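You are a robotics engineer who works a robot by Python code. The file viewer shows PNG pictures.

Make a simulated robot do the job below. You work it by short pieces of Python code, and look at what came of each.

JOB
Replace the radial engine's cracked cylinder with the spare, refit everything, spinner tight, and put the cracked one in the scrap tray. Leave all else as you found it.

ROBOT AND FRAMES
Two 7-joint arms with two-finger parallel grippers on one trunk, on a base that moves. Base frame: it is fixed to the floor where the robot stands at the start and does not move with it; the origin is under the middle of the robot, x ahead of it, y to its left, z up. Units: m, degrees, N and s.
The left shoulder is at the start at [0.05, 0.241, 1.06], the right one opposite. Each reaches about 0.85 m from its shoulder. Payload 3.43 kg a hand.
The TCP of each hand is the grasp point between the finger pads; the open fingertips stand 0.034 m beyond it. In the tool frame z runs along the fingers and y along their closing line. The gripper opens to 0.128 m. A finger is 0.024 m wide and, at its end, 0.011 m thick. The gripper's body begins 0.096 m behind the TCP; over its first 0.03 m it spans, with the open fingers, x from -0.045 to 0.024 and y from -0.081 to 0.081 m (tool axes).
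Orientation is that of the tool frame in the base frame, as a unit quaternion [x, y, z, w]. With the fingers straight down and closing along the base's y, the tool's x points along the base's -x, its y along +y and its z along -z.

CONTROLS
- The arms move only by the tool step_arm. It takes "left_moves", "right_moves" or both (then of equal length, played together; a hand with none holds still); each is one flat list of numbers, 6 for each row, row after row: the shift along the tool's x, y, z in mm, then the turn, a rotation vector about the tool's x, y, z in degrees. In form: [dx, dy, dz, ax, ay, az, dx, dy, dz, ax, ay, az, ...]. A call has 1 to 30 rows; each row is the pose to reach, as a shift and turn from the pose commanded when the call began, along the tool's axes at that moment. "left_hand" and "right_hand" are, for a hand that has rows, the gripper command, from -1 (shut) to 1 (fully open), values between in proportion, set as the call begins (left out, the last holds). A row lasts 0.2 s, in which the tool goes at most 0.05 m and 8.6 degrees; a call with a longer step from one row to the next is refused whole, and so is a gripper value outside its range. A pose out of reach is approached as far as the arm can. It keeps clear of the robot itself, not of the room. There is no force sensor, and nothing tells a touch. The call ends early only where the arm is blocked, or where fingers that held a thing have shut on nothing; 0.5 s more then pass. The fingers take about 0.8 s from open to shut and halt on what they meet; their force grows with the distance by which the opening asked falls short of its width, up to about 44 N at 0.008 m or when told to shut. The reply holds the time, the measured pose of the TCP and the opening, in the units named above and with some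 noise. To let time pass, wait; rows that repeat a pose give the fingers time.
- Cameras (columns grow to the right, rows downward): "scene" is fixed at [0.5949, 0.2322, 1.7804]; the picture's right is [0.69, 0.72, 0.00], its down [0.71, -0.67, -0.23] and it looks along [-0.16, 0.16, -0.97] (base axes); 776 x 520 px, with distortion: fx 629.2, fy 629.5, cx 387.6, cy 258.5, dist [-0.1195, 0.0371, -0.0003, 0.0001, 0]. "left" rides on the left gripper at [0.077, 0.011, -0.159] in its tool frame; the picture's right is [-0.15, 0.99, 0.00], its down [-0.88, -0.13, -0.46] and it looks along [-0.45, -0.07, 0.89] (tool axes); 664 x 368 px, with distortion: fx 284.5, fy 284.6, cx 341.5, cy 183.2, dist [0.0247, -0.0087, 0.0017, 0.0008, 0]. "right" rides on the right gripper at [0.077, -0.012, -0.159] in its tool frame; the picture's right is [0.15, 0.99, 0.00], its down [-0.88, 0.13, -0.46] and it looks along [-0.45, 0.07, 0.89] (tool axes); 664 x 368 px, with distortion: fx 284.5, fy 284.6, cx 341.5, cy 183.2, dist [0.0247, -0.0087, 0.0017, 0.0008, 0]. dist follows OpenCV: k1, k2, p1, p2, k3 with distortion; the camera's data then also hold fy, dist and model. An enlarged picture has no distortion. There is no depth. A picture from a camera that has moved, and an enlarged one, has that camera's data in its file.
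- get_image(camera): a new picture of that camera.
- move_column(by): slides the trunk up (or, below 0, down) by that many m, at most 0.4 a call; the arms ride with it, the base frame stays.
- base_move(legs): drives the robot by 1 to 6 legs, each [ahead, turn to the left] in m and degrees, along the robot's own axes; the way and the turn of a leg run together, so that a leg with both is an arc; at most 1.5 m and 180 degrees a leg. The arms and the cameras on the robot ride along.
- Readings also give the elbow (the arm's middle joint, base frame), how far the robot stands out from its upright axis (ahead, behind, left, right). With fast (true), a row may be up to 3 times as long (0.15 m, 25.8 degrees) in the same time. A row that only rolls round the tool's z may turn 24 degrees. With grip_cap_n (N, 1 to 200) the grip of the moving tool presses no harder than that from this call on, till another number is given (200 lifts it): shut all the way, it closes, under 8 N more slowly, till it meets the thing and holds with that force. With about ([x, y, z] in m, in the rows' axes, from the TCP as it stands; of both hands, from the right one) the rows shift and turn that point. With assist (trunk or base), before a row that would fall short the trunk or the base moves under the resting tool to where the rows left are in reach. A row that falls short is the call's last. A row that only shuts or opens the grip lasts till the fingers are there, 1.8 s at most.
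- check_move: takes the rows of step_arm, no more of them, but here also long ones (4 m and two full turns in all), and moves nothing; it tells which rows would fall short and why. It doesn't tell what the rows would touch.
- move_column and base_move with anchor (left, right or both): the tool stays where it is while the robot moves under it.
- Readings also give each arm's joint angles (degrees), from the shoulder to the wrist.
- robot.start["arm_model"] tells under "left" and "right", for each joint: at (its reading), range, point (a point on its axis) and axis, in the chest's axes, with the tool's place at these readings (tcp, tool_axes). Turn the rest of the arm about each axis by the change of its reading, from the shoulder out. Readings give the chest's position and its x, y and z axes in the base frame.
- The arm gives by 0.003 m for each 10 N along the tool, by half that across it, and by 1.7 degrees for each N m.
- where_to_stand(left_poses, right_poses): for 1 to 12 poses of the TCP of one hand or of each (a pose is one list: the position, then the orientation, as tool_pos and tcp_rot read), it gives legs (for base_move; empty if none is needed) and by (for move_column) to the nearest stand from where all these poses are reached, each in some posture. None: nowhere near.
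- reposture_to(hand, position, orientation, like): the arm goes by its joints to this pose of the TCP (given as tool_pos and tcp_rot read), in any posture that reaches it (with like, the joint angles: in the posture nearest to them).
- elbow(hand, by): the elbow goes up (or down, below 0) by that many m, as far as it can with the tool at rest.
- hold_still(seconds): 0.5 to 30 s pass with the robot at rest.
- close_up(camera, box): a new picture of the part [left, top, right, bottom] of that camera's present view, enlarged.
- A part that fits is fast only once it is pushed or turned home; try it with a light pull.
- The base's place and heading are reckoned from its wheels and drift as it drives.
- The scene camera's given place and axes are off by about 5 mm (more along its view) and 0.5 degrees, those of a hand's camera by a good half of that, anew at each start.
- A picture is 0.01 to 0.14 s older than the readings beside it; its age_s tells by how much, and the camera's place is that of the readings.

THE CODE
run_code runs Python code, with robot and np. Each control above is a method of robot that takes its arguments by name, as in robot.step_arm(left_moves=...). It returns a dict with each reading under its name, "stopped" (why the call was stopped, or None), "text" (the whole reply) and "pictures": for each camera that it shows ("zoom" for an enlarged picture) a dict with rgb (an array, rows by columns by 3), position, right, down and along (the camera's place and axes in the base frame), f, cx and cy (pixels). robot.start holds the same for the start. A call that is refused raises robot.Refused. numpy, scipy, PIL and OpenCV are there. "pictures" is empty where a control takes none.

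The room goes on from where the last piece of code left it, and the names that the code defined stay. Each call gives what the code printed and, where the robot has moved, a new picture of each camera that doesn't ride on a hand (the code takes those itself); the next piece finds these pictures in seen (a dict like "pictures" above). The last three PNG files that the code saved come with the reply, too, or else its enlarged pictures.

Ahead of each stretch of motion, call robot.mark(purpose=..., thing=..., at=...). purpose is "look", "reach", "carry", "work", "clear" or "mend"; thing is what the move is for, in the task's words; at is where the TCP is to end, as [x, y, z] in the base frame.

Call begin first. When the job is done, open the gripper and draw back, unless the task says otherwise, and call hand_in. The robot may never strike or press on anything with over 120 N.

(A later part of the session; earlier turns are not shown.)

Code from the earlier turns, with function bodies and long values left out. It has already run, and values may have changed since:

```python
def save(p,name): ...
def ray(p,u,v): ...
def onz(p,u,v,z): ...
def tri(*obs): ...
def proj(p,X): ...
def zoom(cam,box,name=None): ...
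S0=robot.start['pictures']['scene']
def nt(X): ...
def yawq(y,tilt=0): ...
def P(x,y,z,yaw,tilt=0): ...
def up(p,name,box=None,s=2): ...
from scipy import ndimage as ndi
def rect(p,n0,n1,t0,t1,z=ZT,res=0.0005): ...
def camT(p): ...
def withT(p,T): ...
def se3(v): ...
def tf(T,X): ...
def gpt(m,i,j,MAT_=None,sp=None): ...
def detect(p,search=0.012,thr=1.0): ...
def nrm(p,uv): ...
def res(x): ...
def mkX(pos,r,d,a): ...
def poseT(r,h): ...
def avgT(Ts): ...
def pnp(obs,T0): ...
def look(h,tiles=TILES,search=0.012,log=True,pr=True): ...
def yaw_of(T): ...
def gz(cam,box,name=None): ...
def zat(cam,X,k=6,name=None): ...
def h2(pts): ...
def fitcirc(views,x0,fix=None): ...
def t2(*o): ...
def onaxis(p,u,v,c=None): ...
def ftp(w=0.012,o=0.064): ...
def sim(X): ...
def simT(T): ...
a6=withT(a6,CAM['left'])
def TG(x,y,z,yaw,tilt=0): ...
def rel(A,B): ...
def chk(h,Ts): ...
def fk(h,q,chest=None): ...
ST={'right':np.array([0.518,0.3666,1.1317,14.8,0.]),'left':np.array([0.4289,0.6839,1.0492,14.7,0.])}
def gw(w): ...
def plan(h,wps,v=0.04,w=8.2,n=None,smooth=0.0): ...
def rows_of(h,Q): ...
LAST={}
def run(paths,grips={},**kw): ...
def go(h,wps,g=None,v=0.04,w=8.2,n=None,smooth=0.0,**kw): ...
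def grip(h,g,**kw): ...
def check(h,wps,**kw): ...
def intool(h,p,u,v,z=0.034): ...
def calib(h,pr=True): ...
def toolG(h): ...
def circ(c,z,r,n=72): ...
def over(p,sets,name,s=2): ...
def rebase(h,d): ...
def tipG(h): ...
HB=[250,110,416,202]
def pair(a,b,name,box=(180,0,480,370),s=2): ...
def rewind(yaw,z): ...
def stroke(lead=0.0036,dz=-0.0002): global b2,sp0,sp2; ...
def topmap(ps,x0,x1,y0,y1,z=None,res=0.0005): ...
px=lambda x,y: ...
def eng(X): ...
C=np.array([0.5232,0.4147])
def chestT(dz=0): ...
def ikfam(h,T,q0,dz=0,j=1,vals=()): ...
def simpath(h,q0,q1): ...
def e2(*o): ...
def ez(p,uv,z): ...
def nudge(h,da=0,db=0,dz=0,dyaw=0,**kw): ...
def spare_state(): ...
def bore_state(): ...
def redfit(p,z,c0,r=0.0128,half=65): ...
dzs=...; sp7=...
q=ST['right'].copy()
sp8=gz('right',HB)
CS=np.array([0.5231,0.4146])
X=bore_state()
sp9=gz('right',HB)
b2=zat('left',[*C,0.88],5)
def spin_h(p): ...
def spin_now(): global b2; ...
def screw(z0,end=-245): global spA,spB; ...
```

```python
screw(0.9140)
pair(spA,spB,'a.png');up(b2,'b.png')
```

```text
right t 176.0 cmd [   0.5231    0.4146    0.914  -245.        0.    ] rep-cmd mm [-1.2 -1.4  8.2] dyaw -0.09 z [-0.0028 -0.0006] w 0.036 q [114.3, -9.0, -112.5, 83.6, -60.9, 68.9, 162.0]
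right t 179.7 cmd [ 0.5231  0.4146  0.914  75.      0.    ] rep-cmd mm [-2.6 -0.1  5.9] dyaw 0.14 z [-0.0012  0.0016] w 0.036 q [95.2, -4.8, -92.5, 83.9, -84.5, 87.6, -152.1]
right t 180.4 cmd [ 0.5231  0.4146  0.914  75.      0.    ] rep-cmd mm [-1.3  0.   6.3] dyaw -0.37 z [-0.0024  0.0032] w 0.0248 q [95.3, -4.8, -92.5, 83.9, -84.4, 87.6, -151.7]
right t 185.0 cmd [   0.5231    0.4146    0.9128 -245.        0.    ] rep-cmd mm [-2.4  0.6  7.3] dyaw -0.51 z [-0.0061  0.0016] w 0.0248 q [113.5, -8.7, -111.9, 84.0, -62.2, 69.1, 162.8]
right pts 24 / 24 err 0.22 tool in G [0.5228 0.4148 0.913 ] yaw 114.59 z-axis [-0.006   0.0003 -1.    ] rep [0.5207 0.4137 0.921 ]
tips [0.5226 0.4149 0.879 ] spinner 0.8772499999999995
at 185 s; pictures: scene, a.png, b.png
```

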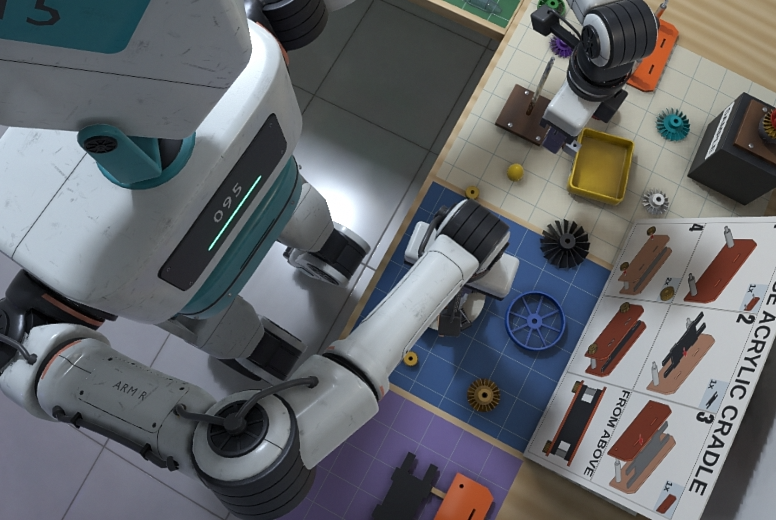

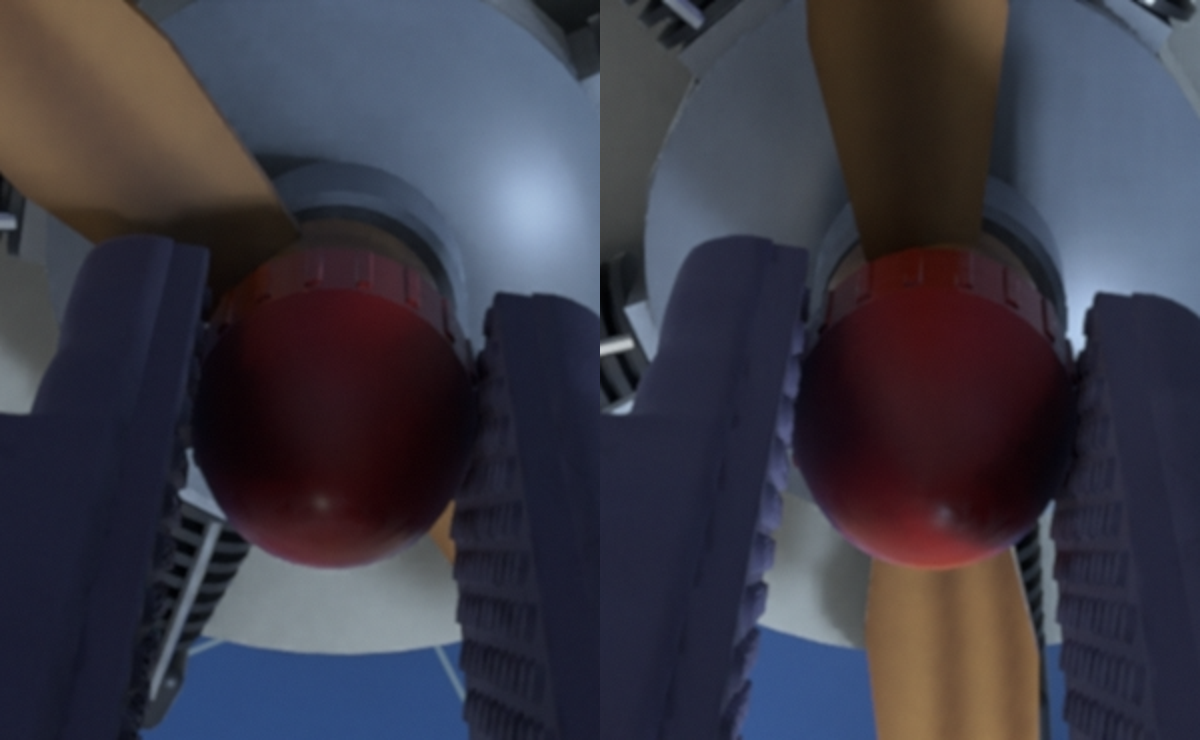

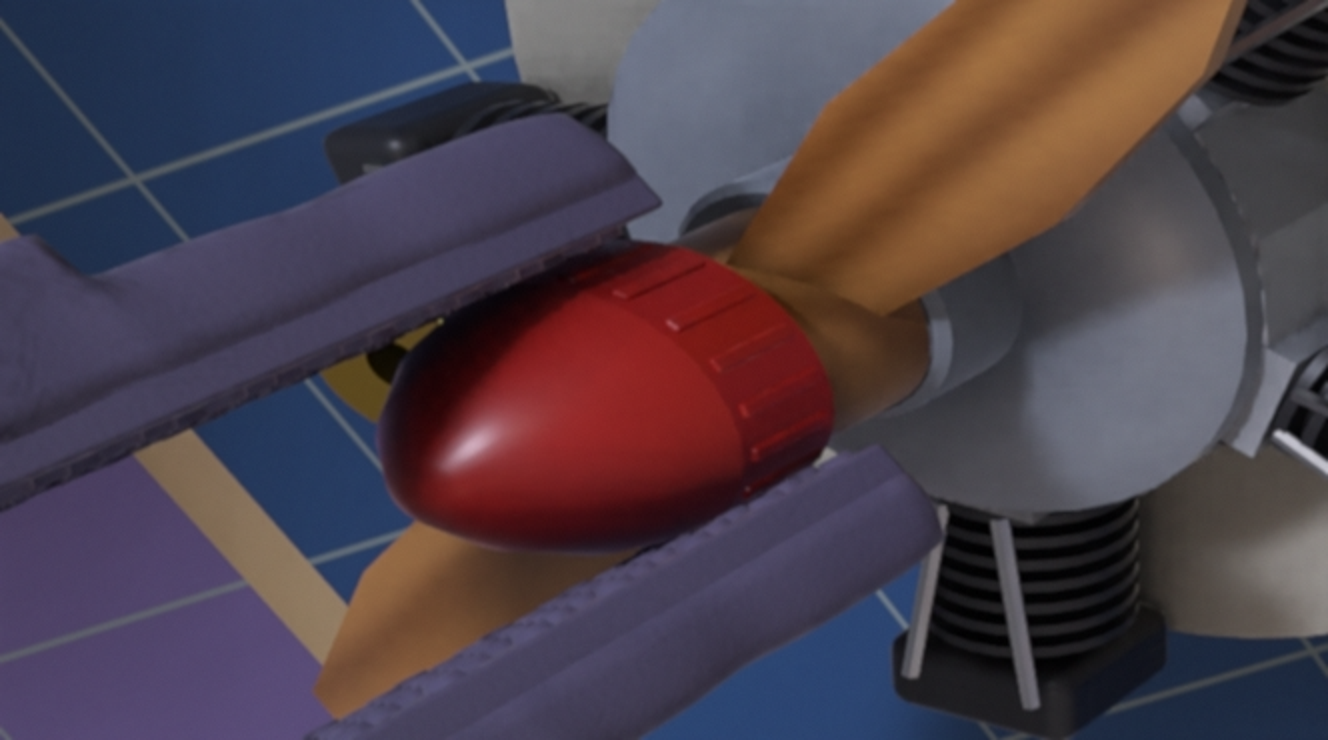

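```python
z0=0.9130
go('right',[[*CS,z0,None]],g=gw(0.036),n=3)
go('right',[[*CS,z0,75]],w=22)
grip('right',-1);look('right',search=0.005,log=False);spA=gz('right',HB)
go('right',[[*CS,z0-0.0003,-45],[*CS,z0-0.0004,-75]],w=12)
look('right',search=0.005,log=False);spB=gz('right',HB)
print('tips',tipG('right'),'spinner',spin_now())
pair(spA,spB,'a.png',box=(260,90,435,300),s=4);up(b2,'b.png')
```

```text
right t 186.1 cmd [   0.5231    0.4146    0.913  -245.        0.    ] rep-cmd mm [-0.8 -1.1  6.3] dyaw -0.09 z [-0.0028 -0.0006] w 0.0357 q [113.3, -8.6, -111.9, 83.7, -62.2, 69.3, 162.2]
right t 189.7 cmd [ 0.5231  0.4146  0.913  75.      0.    ] rep-cmd mm [-1.1 -0.1  5.7] dyaw 0.14 z [0.0004 0.0028] w 0.0357 q [95.2, -4.7, -92.6, 84.0, -84.5, 87.5, -152.0]
right t 190.5 cmd [ 0.5231  0.4146  0.913  75.      0.    ] rep-cmd mm [-1.3  0.   5.6] dyaw 0.05 z [0.0016 0.0012] w 0.0248 q [95.3, -4.8, -92.6, 84.0, -84.5, 87.5, -151.9]
right pts 36 / 36 err 0.26 tool in G [0.523  0.4149 0.9131] yaw 74.91 z-axis [-0.0032  0.0013 -1.    ] rep [0.5205 0.414  0.9192]
right t 193.7 cmd [  0.5231   0.4146   0.9126 -75.       0.    ] rep-cmd mm [-1.3 -0.4  5.6] dyaw -0.05 z [0. 0.] w 0.0247 q [100.9, -5.4, -98.8, 83.8, -77.8, 81.7, -3.0]
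right pts 30 / 30 err 0.29 tool in G [0.5231 0.4146 0.9125] yaw -75.02 z-axis [ 0.0001 -0.0006 -1.    ] rep [0.5236 0.414  0.9191]
tips [0.5231 0.4146 0.8785] spinner 0.8767999999999996
at 194 s; pictures: scene, a.png, b.png
```

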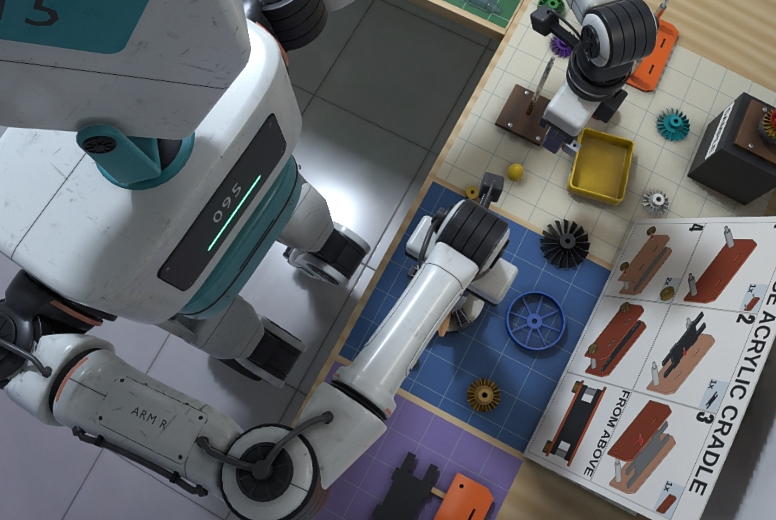

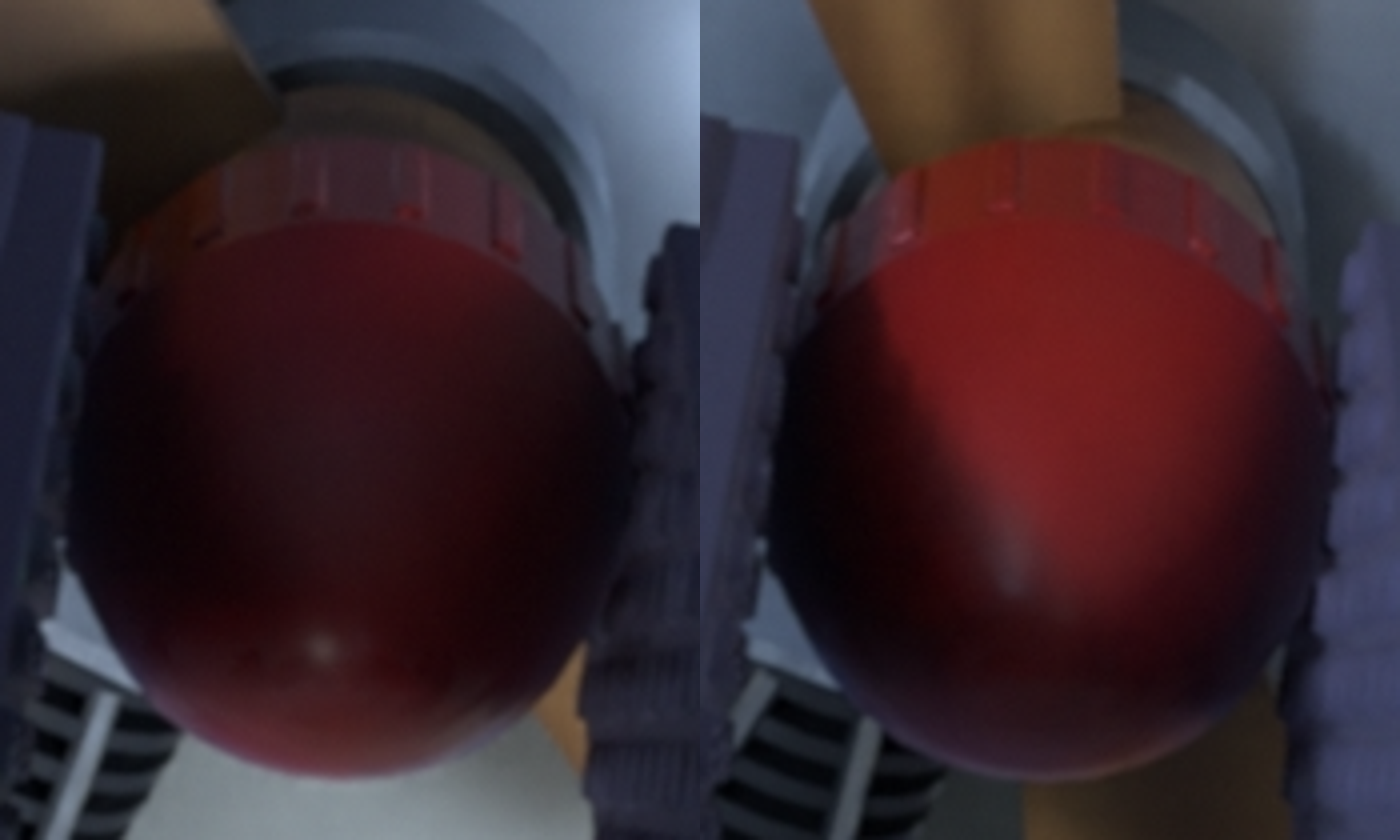

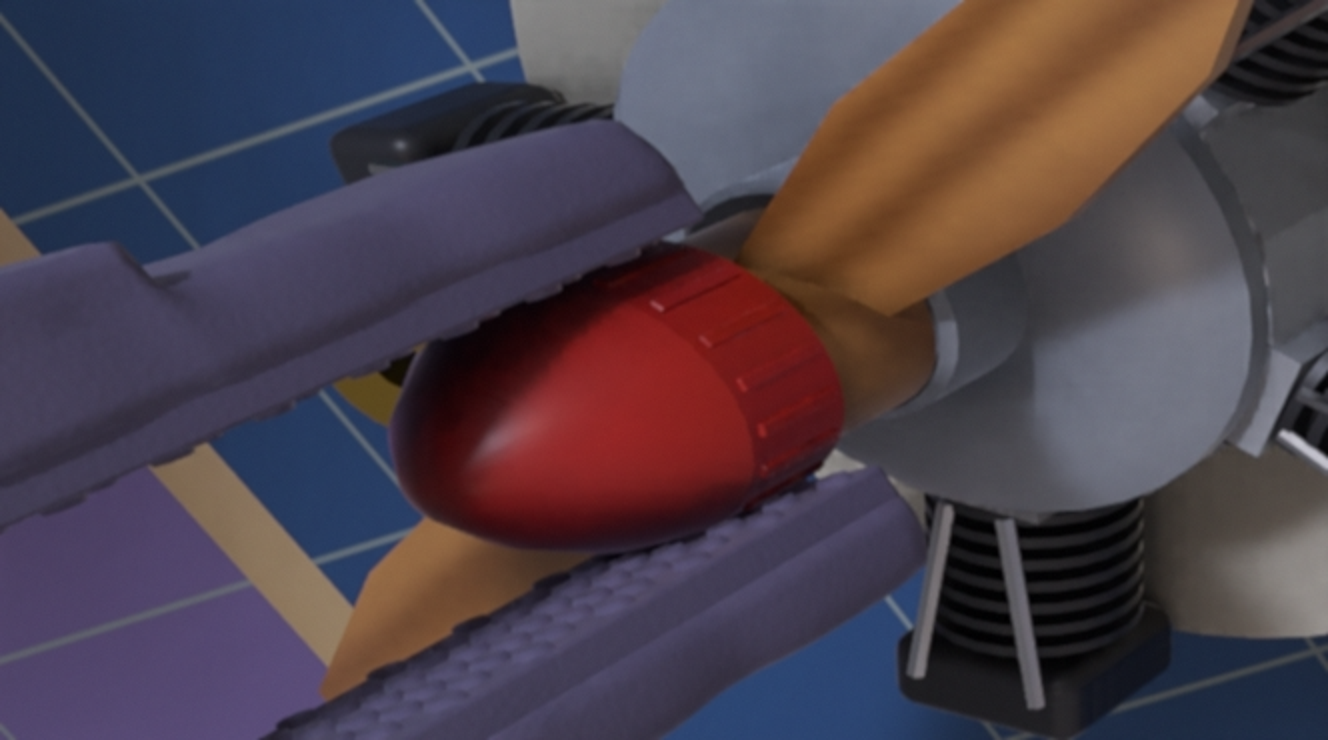

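```python
lA=b2
go('right',[[None,None,None,-89]],w=4)
look('right',search=0.005,log=False);spC=gz('right',HB)
print('tips',tipG('right'),'spinner',spin_now())
pair(spB,spC,'a.png',box=(260,90,435,300),s=4);pair(lA,b2,'b.png',box=(250,60,480,290),s=3)
```

```text
right t 194.9 cmd [  0.5231   0.4146   0.9126 -89.       0.    ] rep-cmd mm [-2.3 -0.1  5.4] dyaw 0.62 z [-0.0043  0.0014] w 0.0247 q [101.5, -5.5, -99.4, 83.8, -77.1, 81.0, 10.4]
right pts 29 / 29 err 0.24 tool in G [0.5232 0.4146 0.9126] yaw -88.62 z-axis [-0.0017 -0.0003 -1.    ] rep [0.5221 0.414  0.9197]
tips [0.5232 0.4146 0.8786] spinner 0.8767499999999996
at 195 s; pictures: scene, a.png, b.png
```

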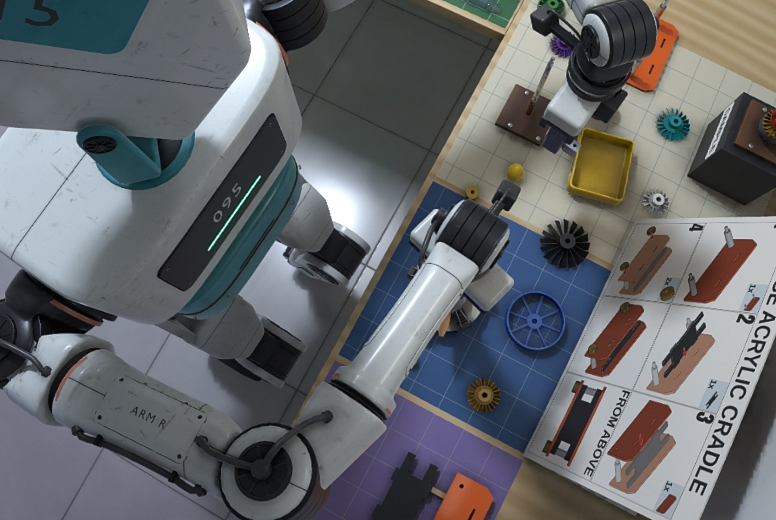

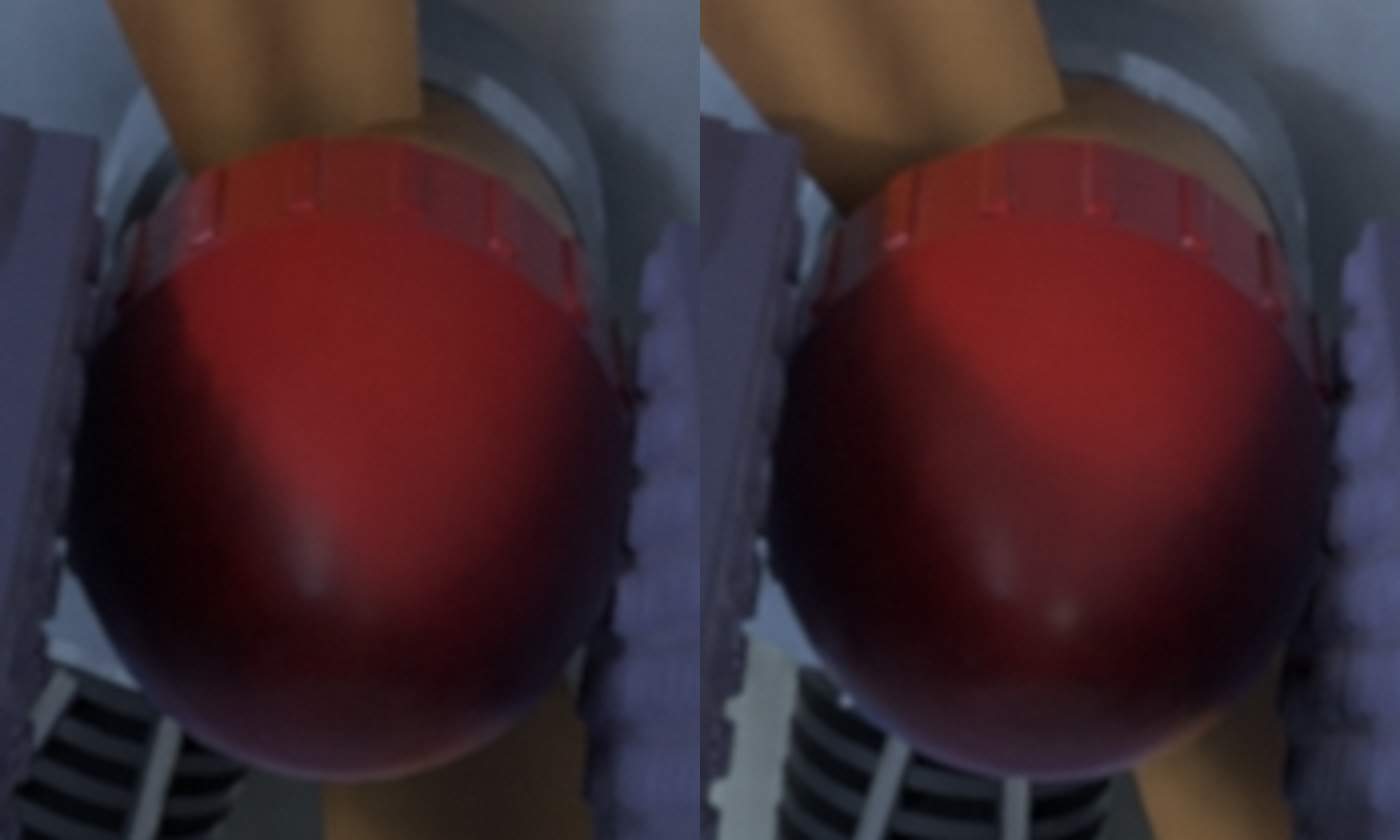

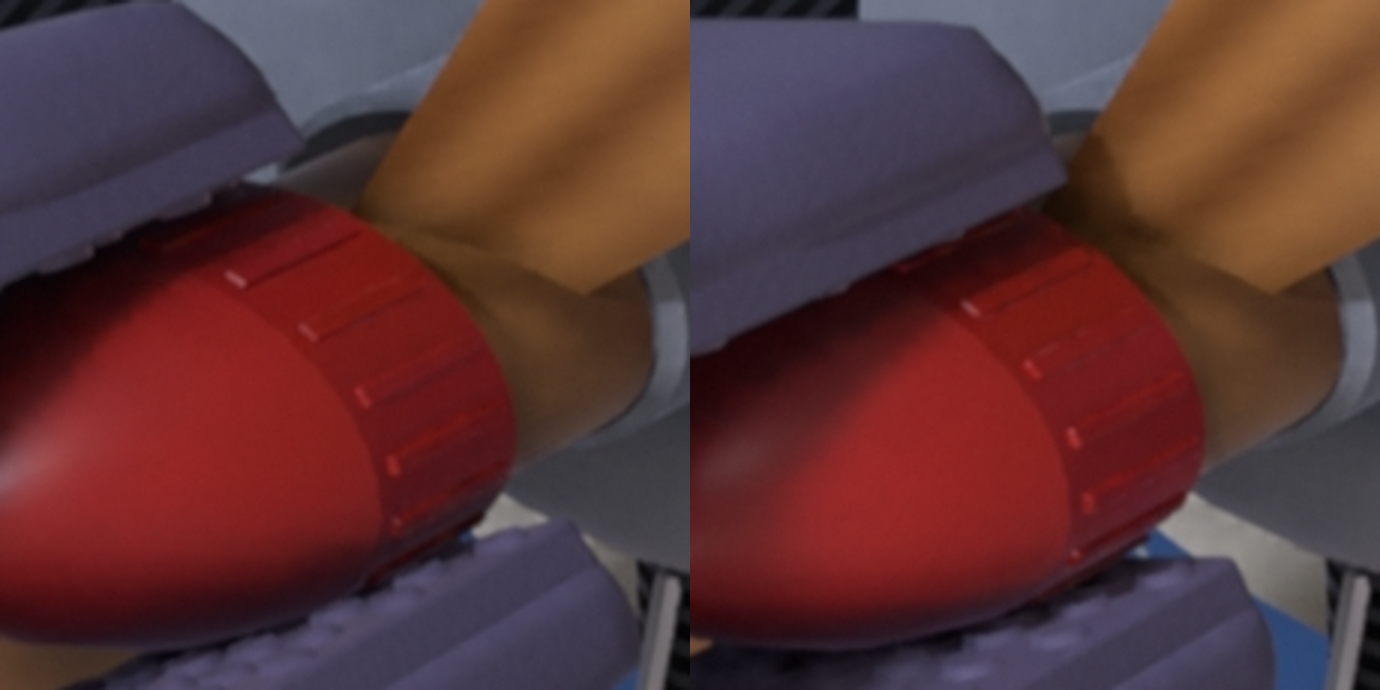

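```python
lB=b2
go('right',[[None,None,None,-101]],w=3.5)
look('right',search=0.005,log=False);spD=gz('right',HB)
print('tips',tipG('right'),'spinner',spin_now())
pair(spC,spD,'a.png',box=(260,90,435,300),s=4);pair(lB,b2,'b.png',box=(250,60,480,290),s=3)
```

```text
right t 196.2 cmd [   0.5231    0.4146    0.9126 -101.        0.    ] rep-cmd mm [-2.4  0.   5.4] dyaw 0.93 z [-0.0048 -0.0067] w 0.0249 q [102.1, -5.8, -100.0, 83.4, -76.3, 80.8, 21.8]
right pts 32 / 32 err 0.21 tool in G [0.5231 0.4147 0.9125] yaw -100.23 z-axis [-0.0012 -0.0071 -1.    ] rep [0.5221 0.4144 0.9194]
tips [0.5231 0.4145 0.8785] spinner 0.8767999999999996
at 196 s; pictures: scene, a.png, b.png
```

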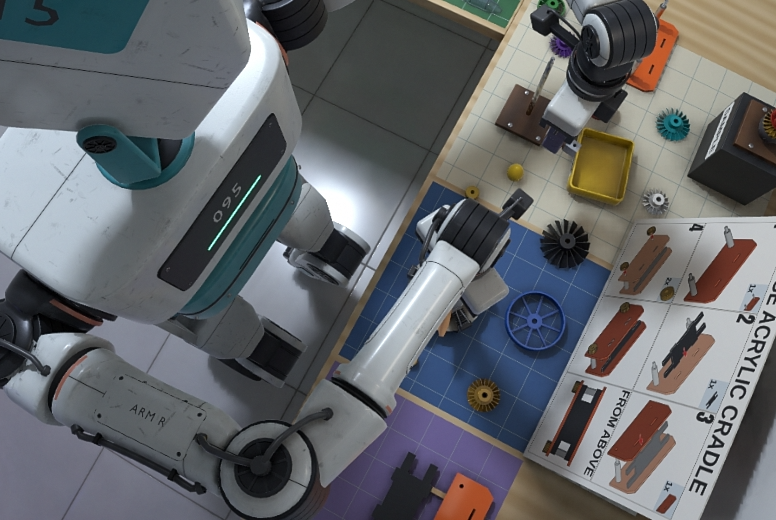

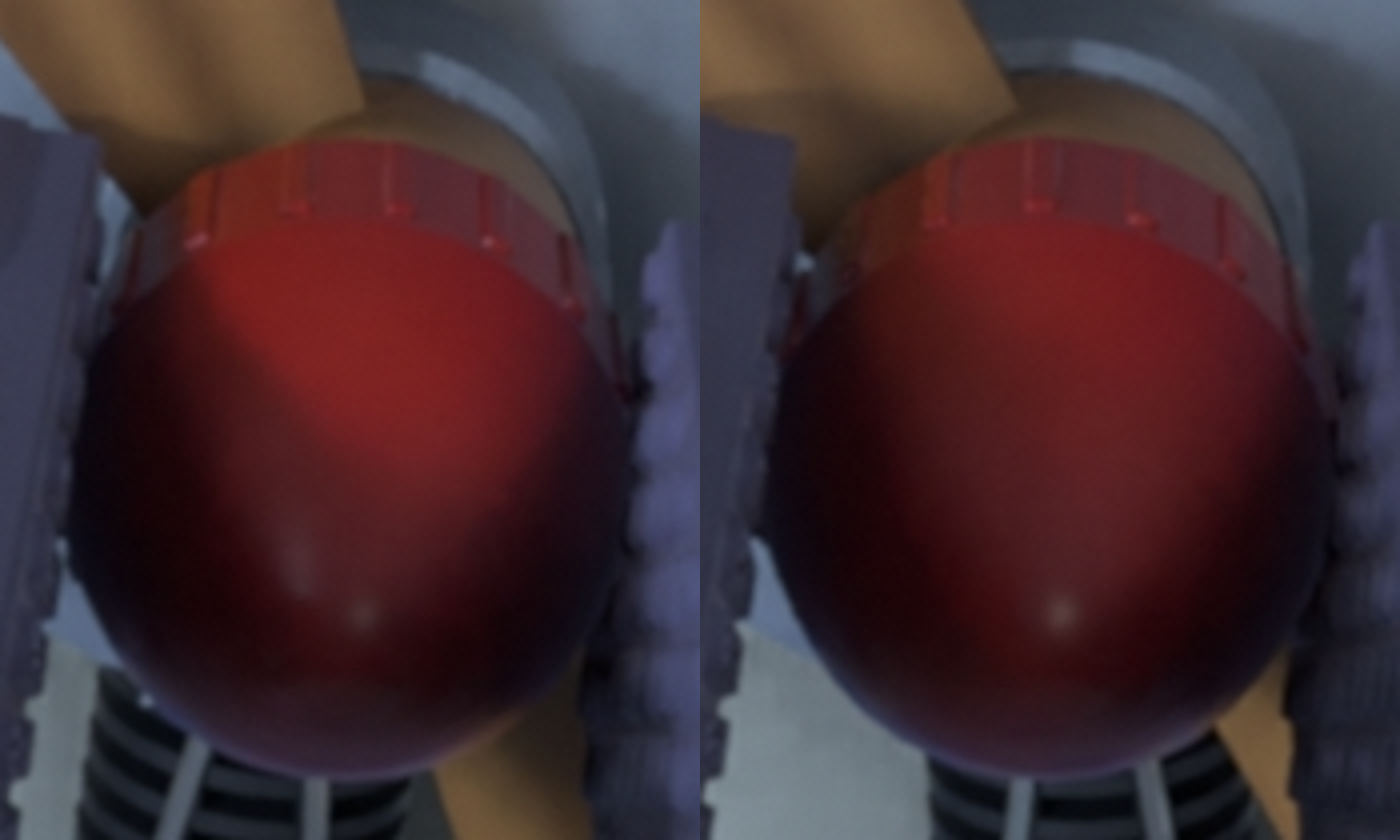

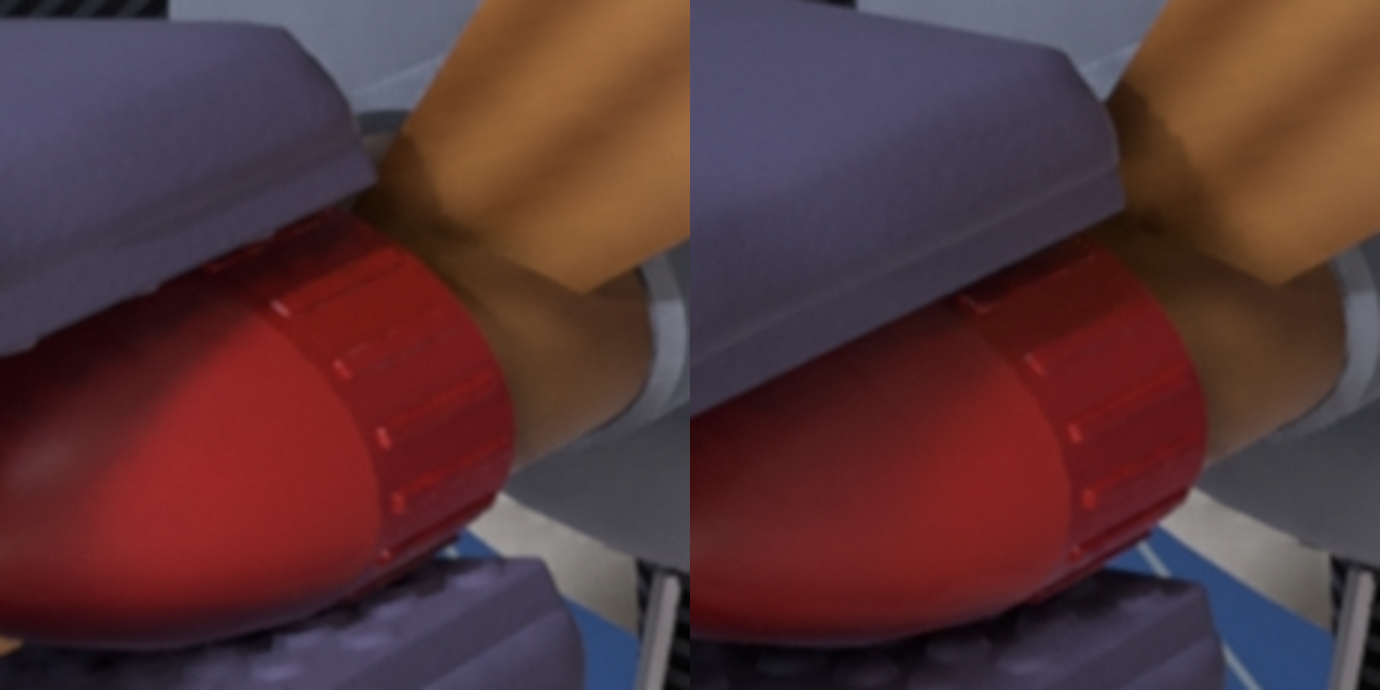

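```python
go('right',[[None,None,0.9152,-100]],n=2)
look('right',search=0.005,log=False);lag=ST['right'][2]-toolG('right')[2,3];print('lag',lag,'spinner',spin_now())
if lag>0.0018:
    RP=[0.55,0.17,1.03,-85]
    robot.mark(purpose='clear',thing='spinner',at=RP[:3])
    grip('right',gw(0.05))
    wp=[[None,None,0.965],RP];vv=[0.02,0.035]
    print(check('right',wp,v=vv,smooth=1.0))
    go('right',wp,g=1,v=vv,smooth=1.0)
print('spinner',spin_now())
b3=zat('scene',[*C,0.87],4.5);up(b3,'a.png')
TR=sim([0.5611,0.766,0.79]);print(TR)
tl=zat('left',TR,2.5);up(tl,'b.png')
ts=zat('scene',TR,5);up(ts,'c.png')
```

```text
right t 196.7 cmd [   0.5231    0.4146    0.9152 -100.        0.    ] rep-cmd mm [-2.4 -0.1  2.8] dyaw -0.14 z [-0.0002 -0.0028] w 0.0249 q [102.2, -5.6, -100.0, 83.9, -76.5, 80.6, 22.1]
right pts 32 / 32 err 0.21 tool in G [0.5231 0.4147 0.9126] yaw -100.36 z-axis [-0.0001 -0.0048 -1.    ] rep [0.5232 0.4141 0.9202]
lag 0.0026467500999307614 spinner 0.8767999999999996
right t 197.6 cmd [   0.5231    0.4146    0.9152 -100.        0.    ] rep-cmd mm [-2.5 -1.2  7.2] dyaw -0.14 z [-0.0013  0.0015] w 0.0499 q [102.4, -5.6, -99.7, 83.8, -76.4, 80.7, 22.0]
(11, 'every row is in reach')
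right t 200.3 cmd [  0.55   0.17   1.03 -85.     0.  ] rep-cmd mm [-2.7 -0.2  7.8] dyaw -0.22 z [-0.0027 -0.0029] w 0.1272 q [112.9, 40.9, -88.4, 119.4, -66.6, 95.8, -0.4]
spinner 0.8767999999999996
[0.5495 0.7547 0.8027]
at 200 s; pictures: scene, a.png, b.png, c.png
```

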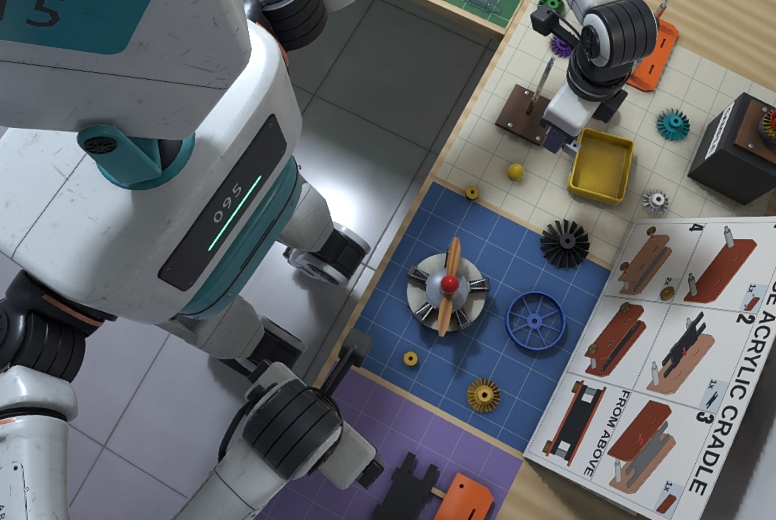

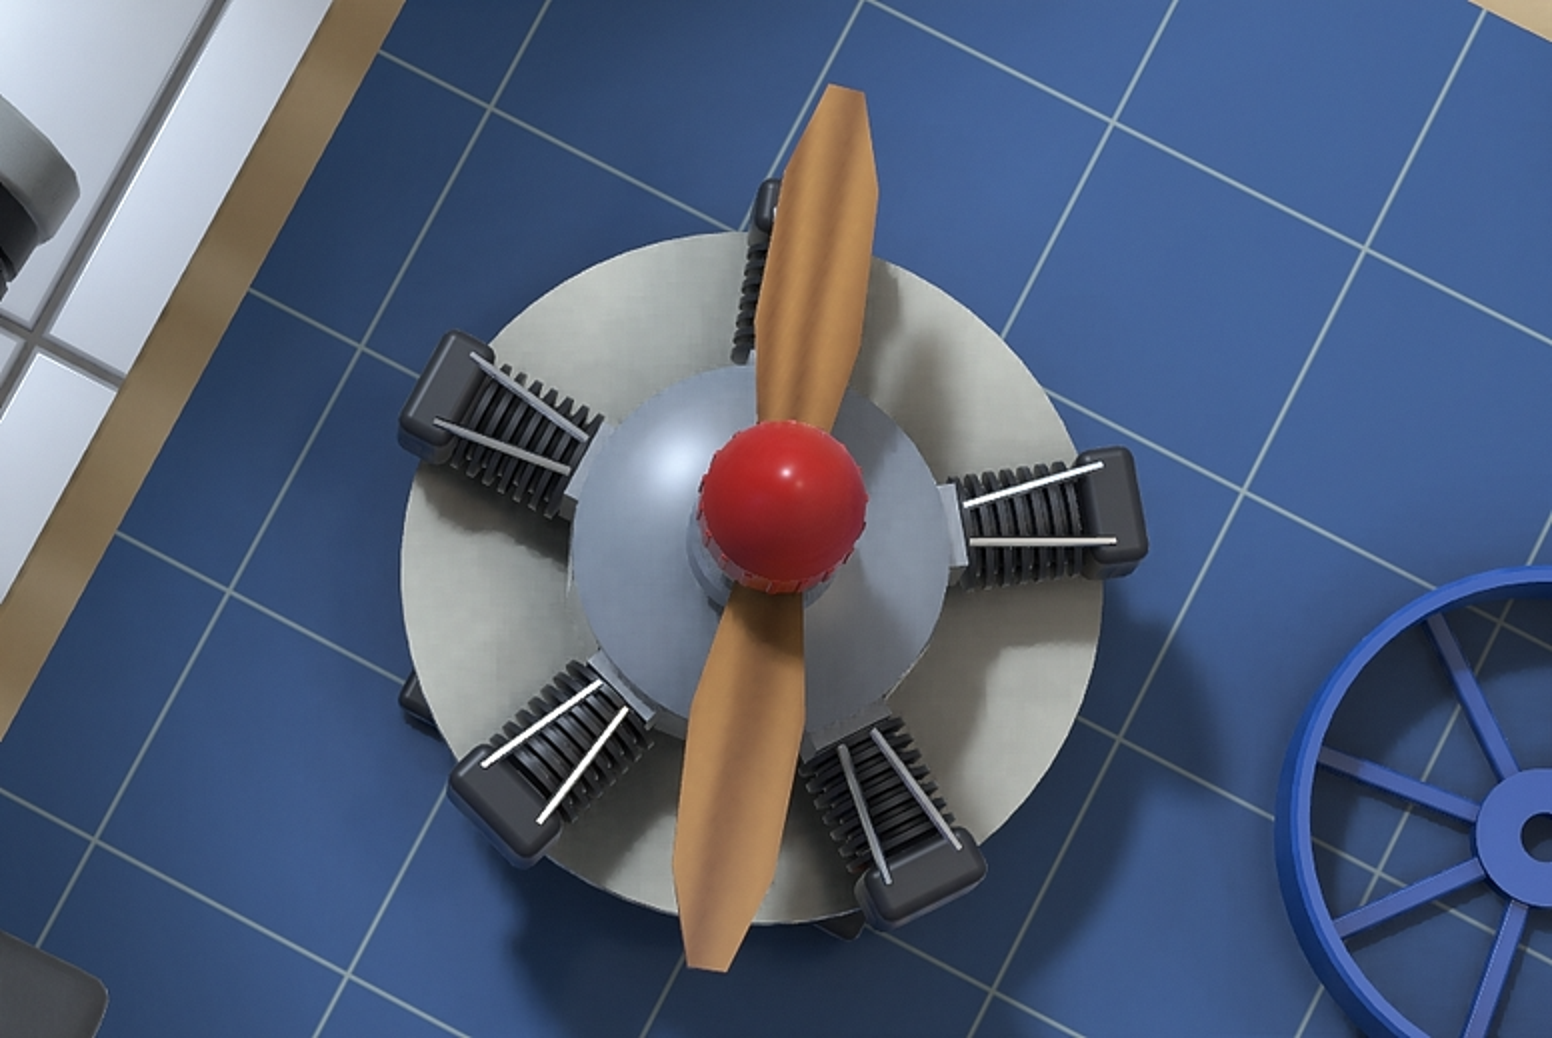

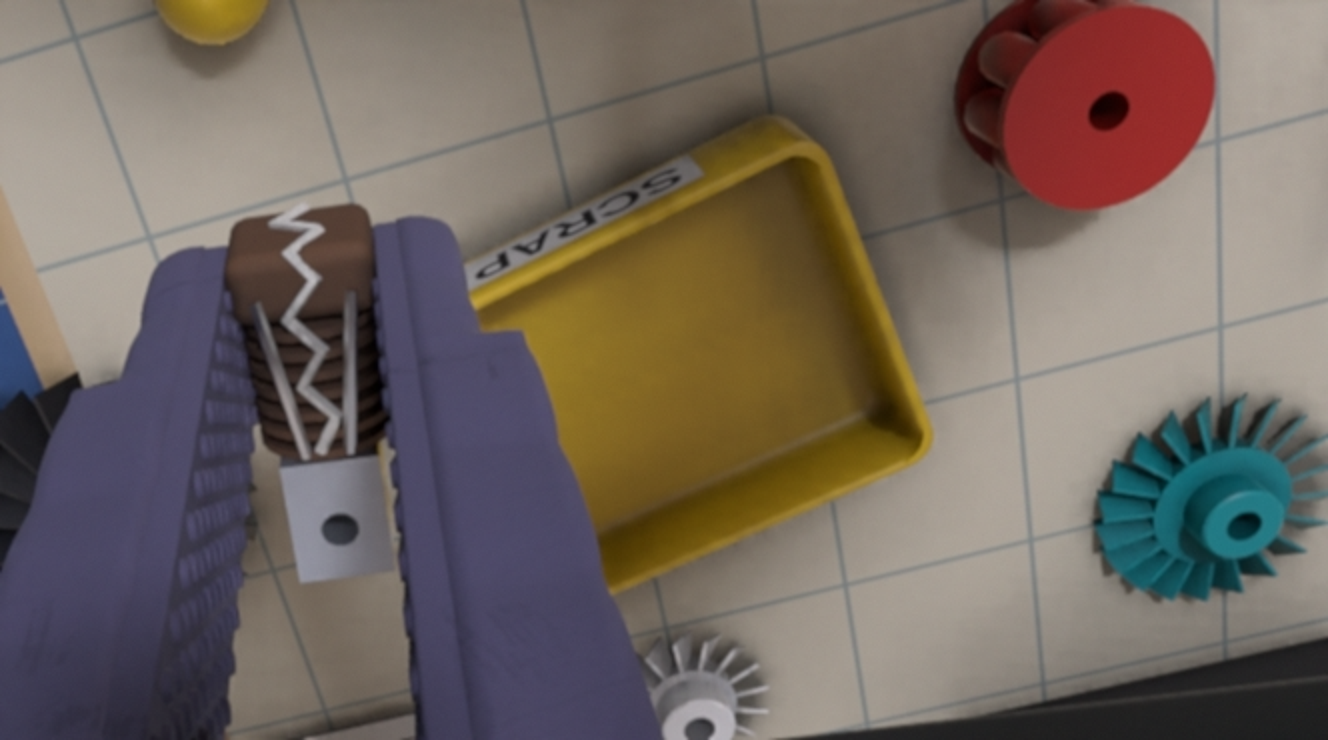

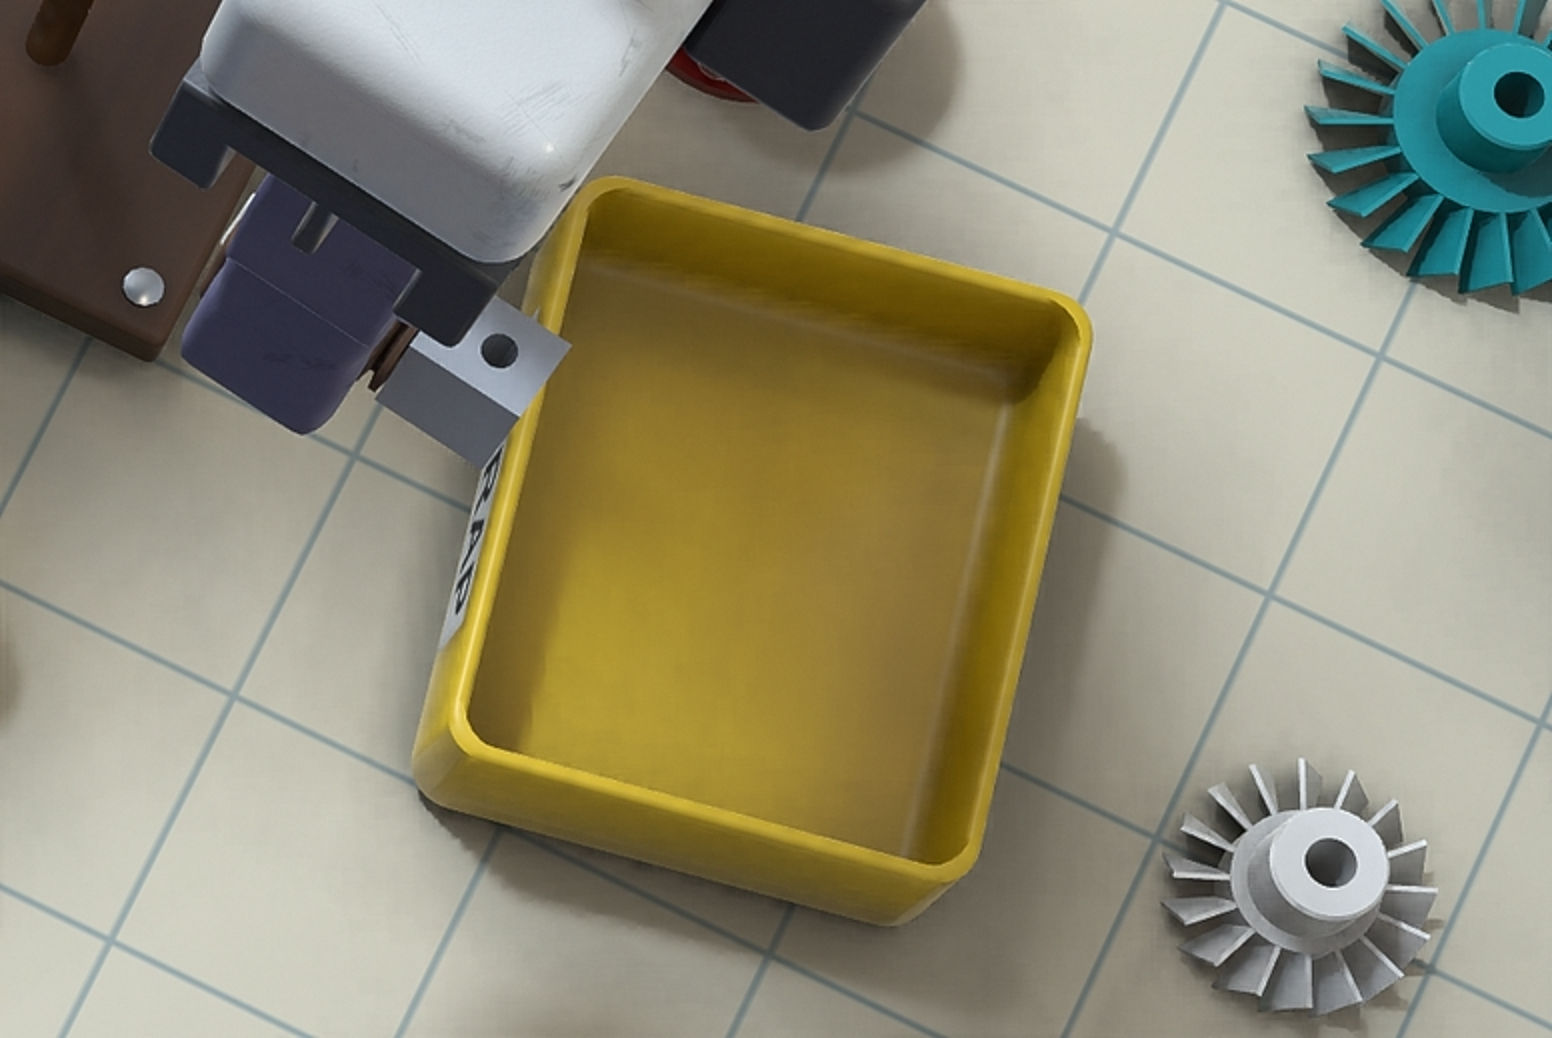

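```python
print(t2((ts,597,186),(tl,818,152)),t2((ts,1077,308),(tl,922,448)),t2((ts,1005,385),(tl,870,412)))
zr=np.mean([t2((ts,597,186),(tl,818,152))[0][2],t2((ts,1077,308),(tl,922,448))[0][2]])
rc=np.array([onz(ts,*uv,zr) for uv in h2([(597,186),(1077,308),(957,866),(466,742)])]);print(rc)
tc=rc.mean(0)[:2];d=(rc[1]+rc[2]-rc[0]-rc[3])/2;YT=np.degrees(np.arctan2(d[1],d[0]));print(tc,YT,np.linalg.norm(d),np.linalg.norm(rc[0]-rc[3]))
tp=tc-0.0105*d[:2]/np.linalg.norm(d)
wp=[[*tp,0.92,YT],[*tp,0.85,YT],[*tp,0.8350,YT]];vv=[0.025,0.02,0.006]
print(tp,check('left',wp,v=vv,smooth=1.0))
Q=plan('left',wp,v=vv,smooth=1.0)
print(np.array([np.r_[tf(TG(*q),[0.087,0.011,-0.165]),np.linalg.norm(tf(TG(*q),[0.087,0.011,-0.165])[:2]-[0.4003,0.7325])] for q in Q]).round(3))
print(LAST['r']['left_elbow'],ikfam('left',TG(*tp,0.835,YT),LAST['r']['left_joint angles'],0,0,[80,90,100,110]))
```

```text
(array([0.4884, 0.774 , 0.8188]), [np.float64(1.0), np.float64(1.0)]) (array([0.5595, 0.8129, 0.8217]), [np.float64(0.4), np.float64(0.4)]) (array([0.5599, 0.8068, 0.8005]), [np.float64(0.4), np.float64(0.4)])
[[0.4882 0.7722 0.8202]
 [0.5595 0.8142 0.8202]
 [0.6117 0.7247 0.8202]
 [0.5408 0.6821 0.8202]]
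[0.5501 0.7483] 30.729406198402422 0.08278729279495568 0.10430087007097937
[0.541  0.7429] (12, 'every row is in reach')
[[0.401 0.666 1.13  0.067]
 [0.415 0.676 1.119 0.059]
 [0.429 0.686 1.108 0.055]
 [0.443 0.696 1.097 0.056]
 [0.455 0.704 1.085 0.062]
 [0.46  0.708 1.069 0.065]
 [0.461 0.708 1.05  0.065]
 [0.461 0.708 1.031 0.065]
 [0.461 0.708 1.017 0.065]
 [0.461 0.708 1.009 0.065]
 [0.461 0.708 1.003 0.065]
 [0.461 0.708 1.    0.065]]
[0.2036, 0.7714, 1.1633] [[  80.     64.    -87.     86.     86.    -84.     39.      0.24    0.76    1.11]
 [  90.     64.   -101.     86.     91.    -79.     39.      0.24    0.76    1.14]
 [ 100.     62.   -115.     86.     96.    -74.     38.      0.25    0.76    1.16]
 [ 110.     59.   -130.     86.    102.    -68.     37.      0.26    0.76    1.19]]
at 200 s; pictures: scene
```

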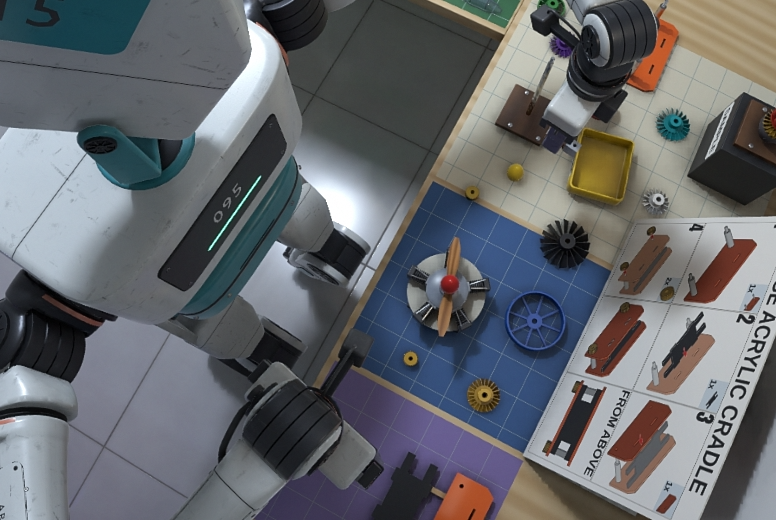

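```python
robot.mark(purpose='carry',thing='cracked cylinder',at=[float(tp[0]),float(tp[1]),0.841])
wp=[[*tp,0.92,YT],[*tp,0.85,YT],[*tp,0.8343,YT]]
go('left',wp,v=vv,smooth=1.0)
look('left',search=0.006);print('lag',toolG('left')[2,3]-ST['left'][2],LAST['r']['left_elbow'])
tl=zat('left',[*tc,0.80],2);up(tl,'b.png')
```

```text
left t 203.0 cmd [ 0.541   0.7429  0.8343 30.7294  0.    ] rep-cmd mm [-1.1 -1.2  7.3] dyaw -0.13 z [-0.0005  0.0019] w 0.019 q [86.3, 63.8, -96.2, 86.2, 89.0, -80.4, 38.6]
left pts 22 / 22 err 0.65 tool in G [0.5425 0.7418 0.8351] yaw 30.60 z-axis [ 0.0019 -0.0015 -1.    ] rep [0.5409 0.7405 0.8437]
lag 0.0007720167301683567 [0.2422, 0.7619, 1.1286]
at 203 s; pictures: scene, b.png
```

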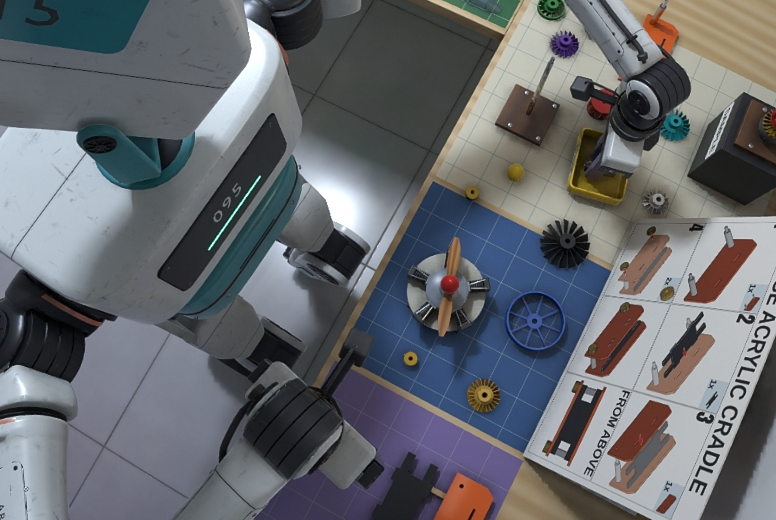

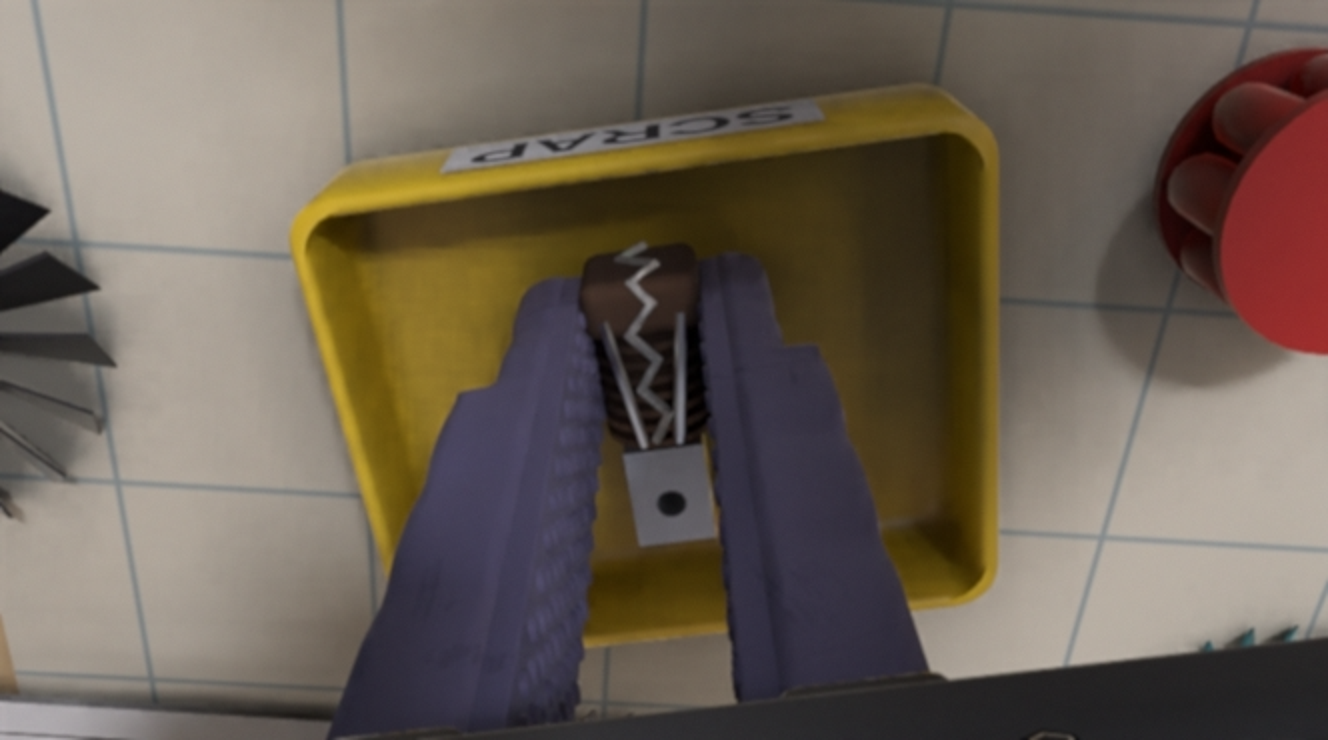

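```python
LP=[0.49,0.69,1.07,20]
robot.mark(purpose='clear',thing='cracked cylinder',at=LP[:3])
grip('left',gw(0.04))
Q=plan('left',[[*tp,0.96,YT],LP],v=[0.025,0.03],smooth=1.0)
run({'left':Q[:4]});run({'left':Q[4:]},{'left':1})
look('left',search=0.006,log=False)
tl=zat('left',[*tc,0.80],3);up(tl,'b.png')
fe=zat('left',[*C,0.86],4);up(fe,'a.png');print('spinner',spin_h(zat('left',[*C,0.88],6)))
S1=robot.get_image(camera='scene')['pictures']['scene']
pair(S0,S1,'c.png',box=(300,0,776,520),s=2)
```

```text
left t 203.7 cmd [ 0.541   0.7429  0.8343 30.7294  0.    ] rep-cmd mm [-1.1 -1.3  7.2] dyaw -0.13 z [-0.0005  0.0019] w 0.04 q [86.3, 63.8, -96.2, 86.2, 89.0, -80.4, 38.6]
left t 204.9 cmd [ 0.541   0.7429  0.9169 30.7294  0.    ] rep-cmd mm [-3.7 -1.8  5.6] dyaw -0.13 z [-0.0005  0.0019] w 0.04 q [93.4, 65.1, -91.0, 87.7, 91.4, -92.1, 38.7]
left t 206.8 cmd [ 0.49  0.69  1.07 20.    0.  ] rep-cmd mm [-2.6  0.2  7.8] dyaw 0.04 z [-0.0003  0.002 ] w 0.1281 q [109.6, 66.1, -82.8, 97.5, 101.9, -113.7, 39.9]
left pts 79 / 79 err 0.23 tool in G [0.4898 0.69   1.0716] yaw 20.05 z-axis [ 0.0005 -0.     -1.    ] rep [0.4866 0.6895 1.0793]
spinner 0.8764999999999996
at 207 s; pictures: scene, b.png, a.png, c.png
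```

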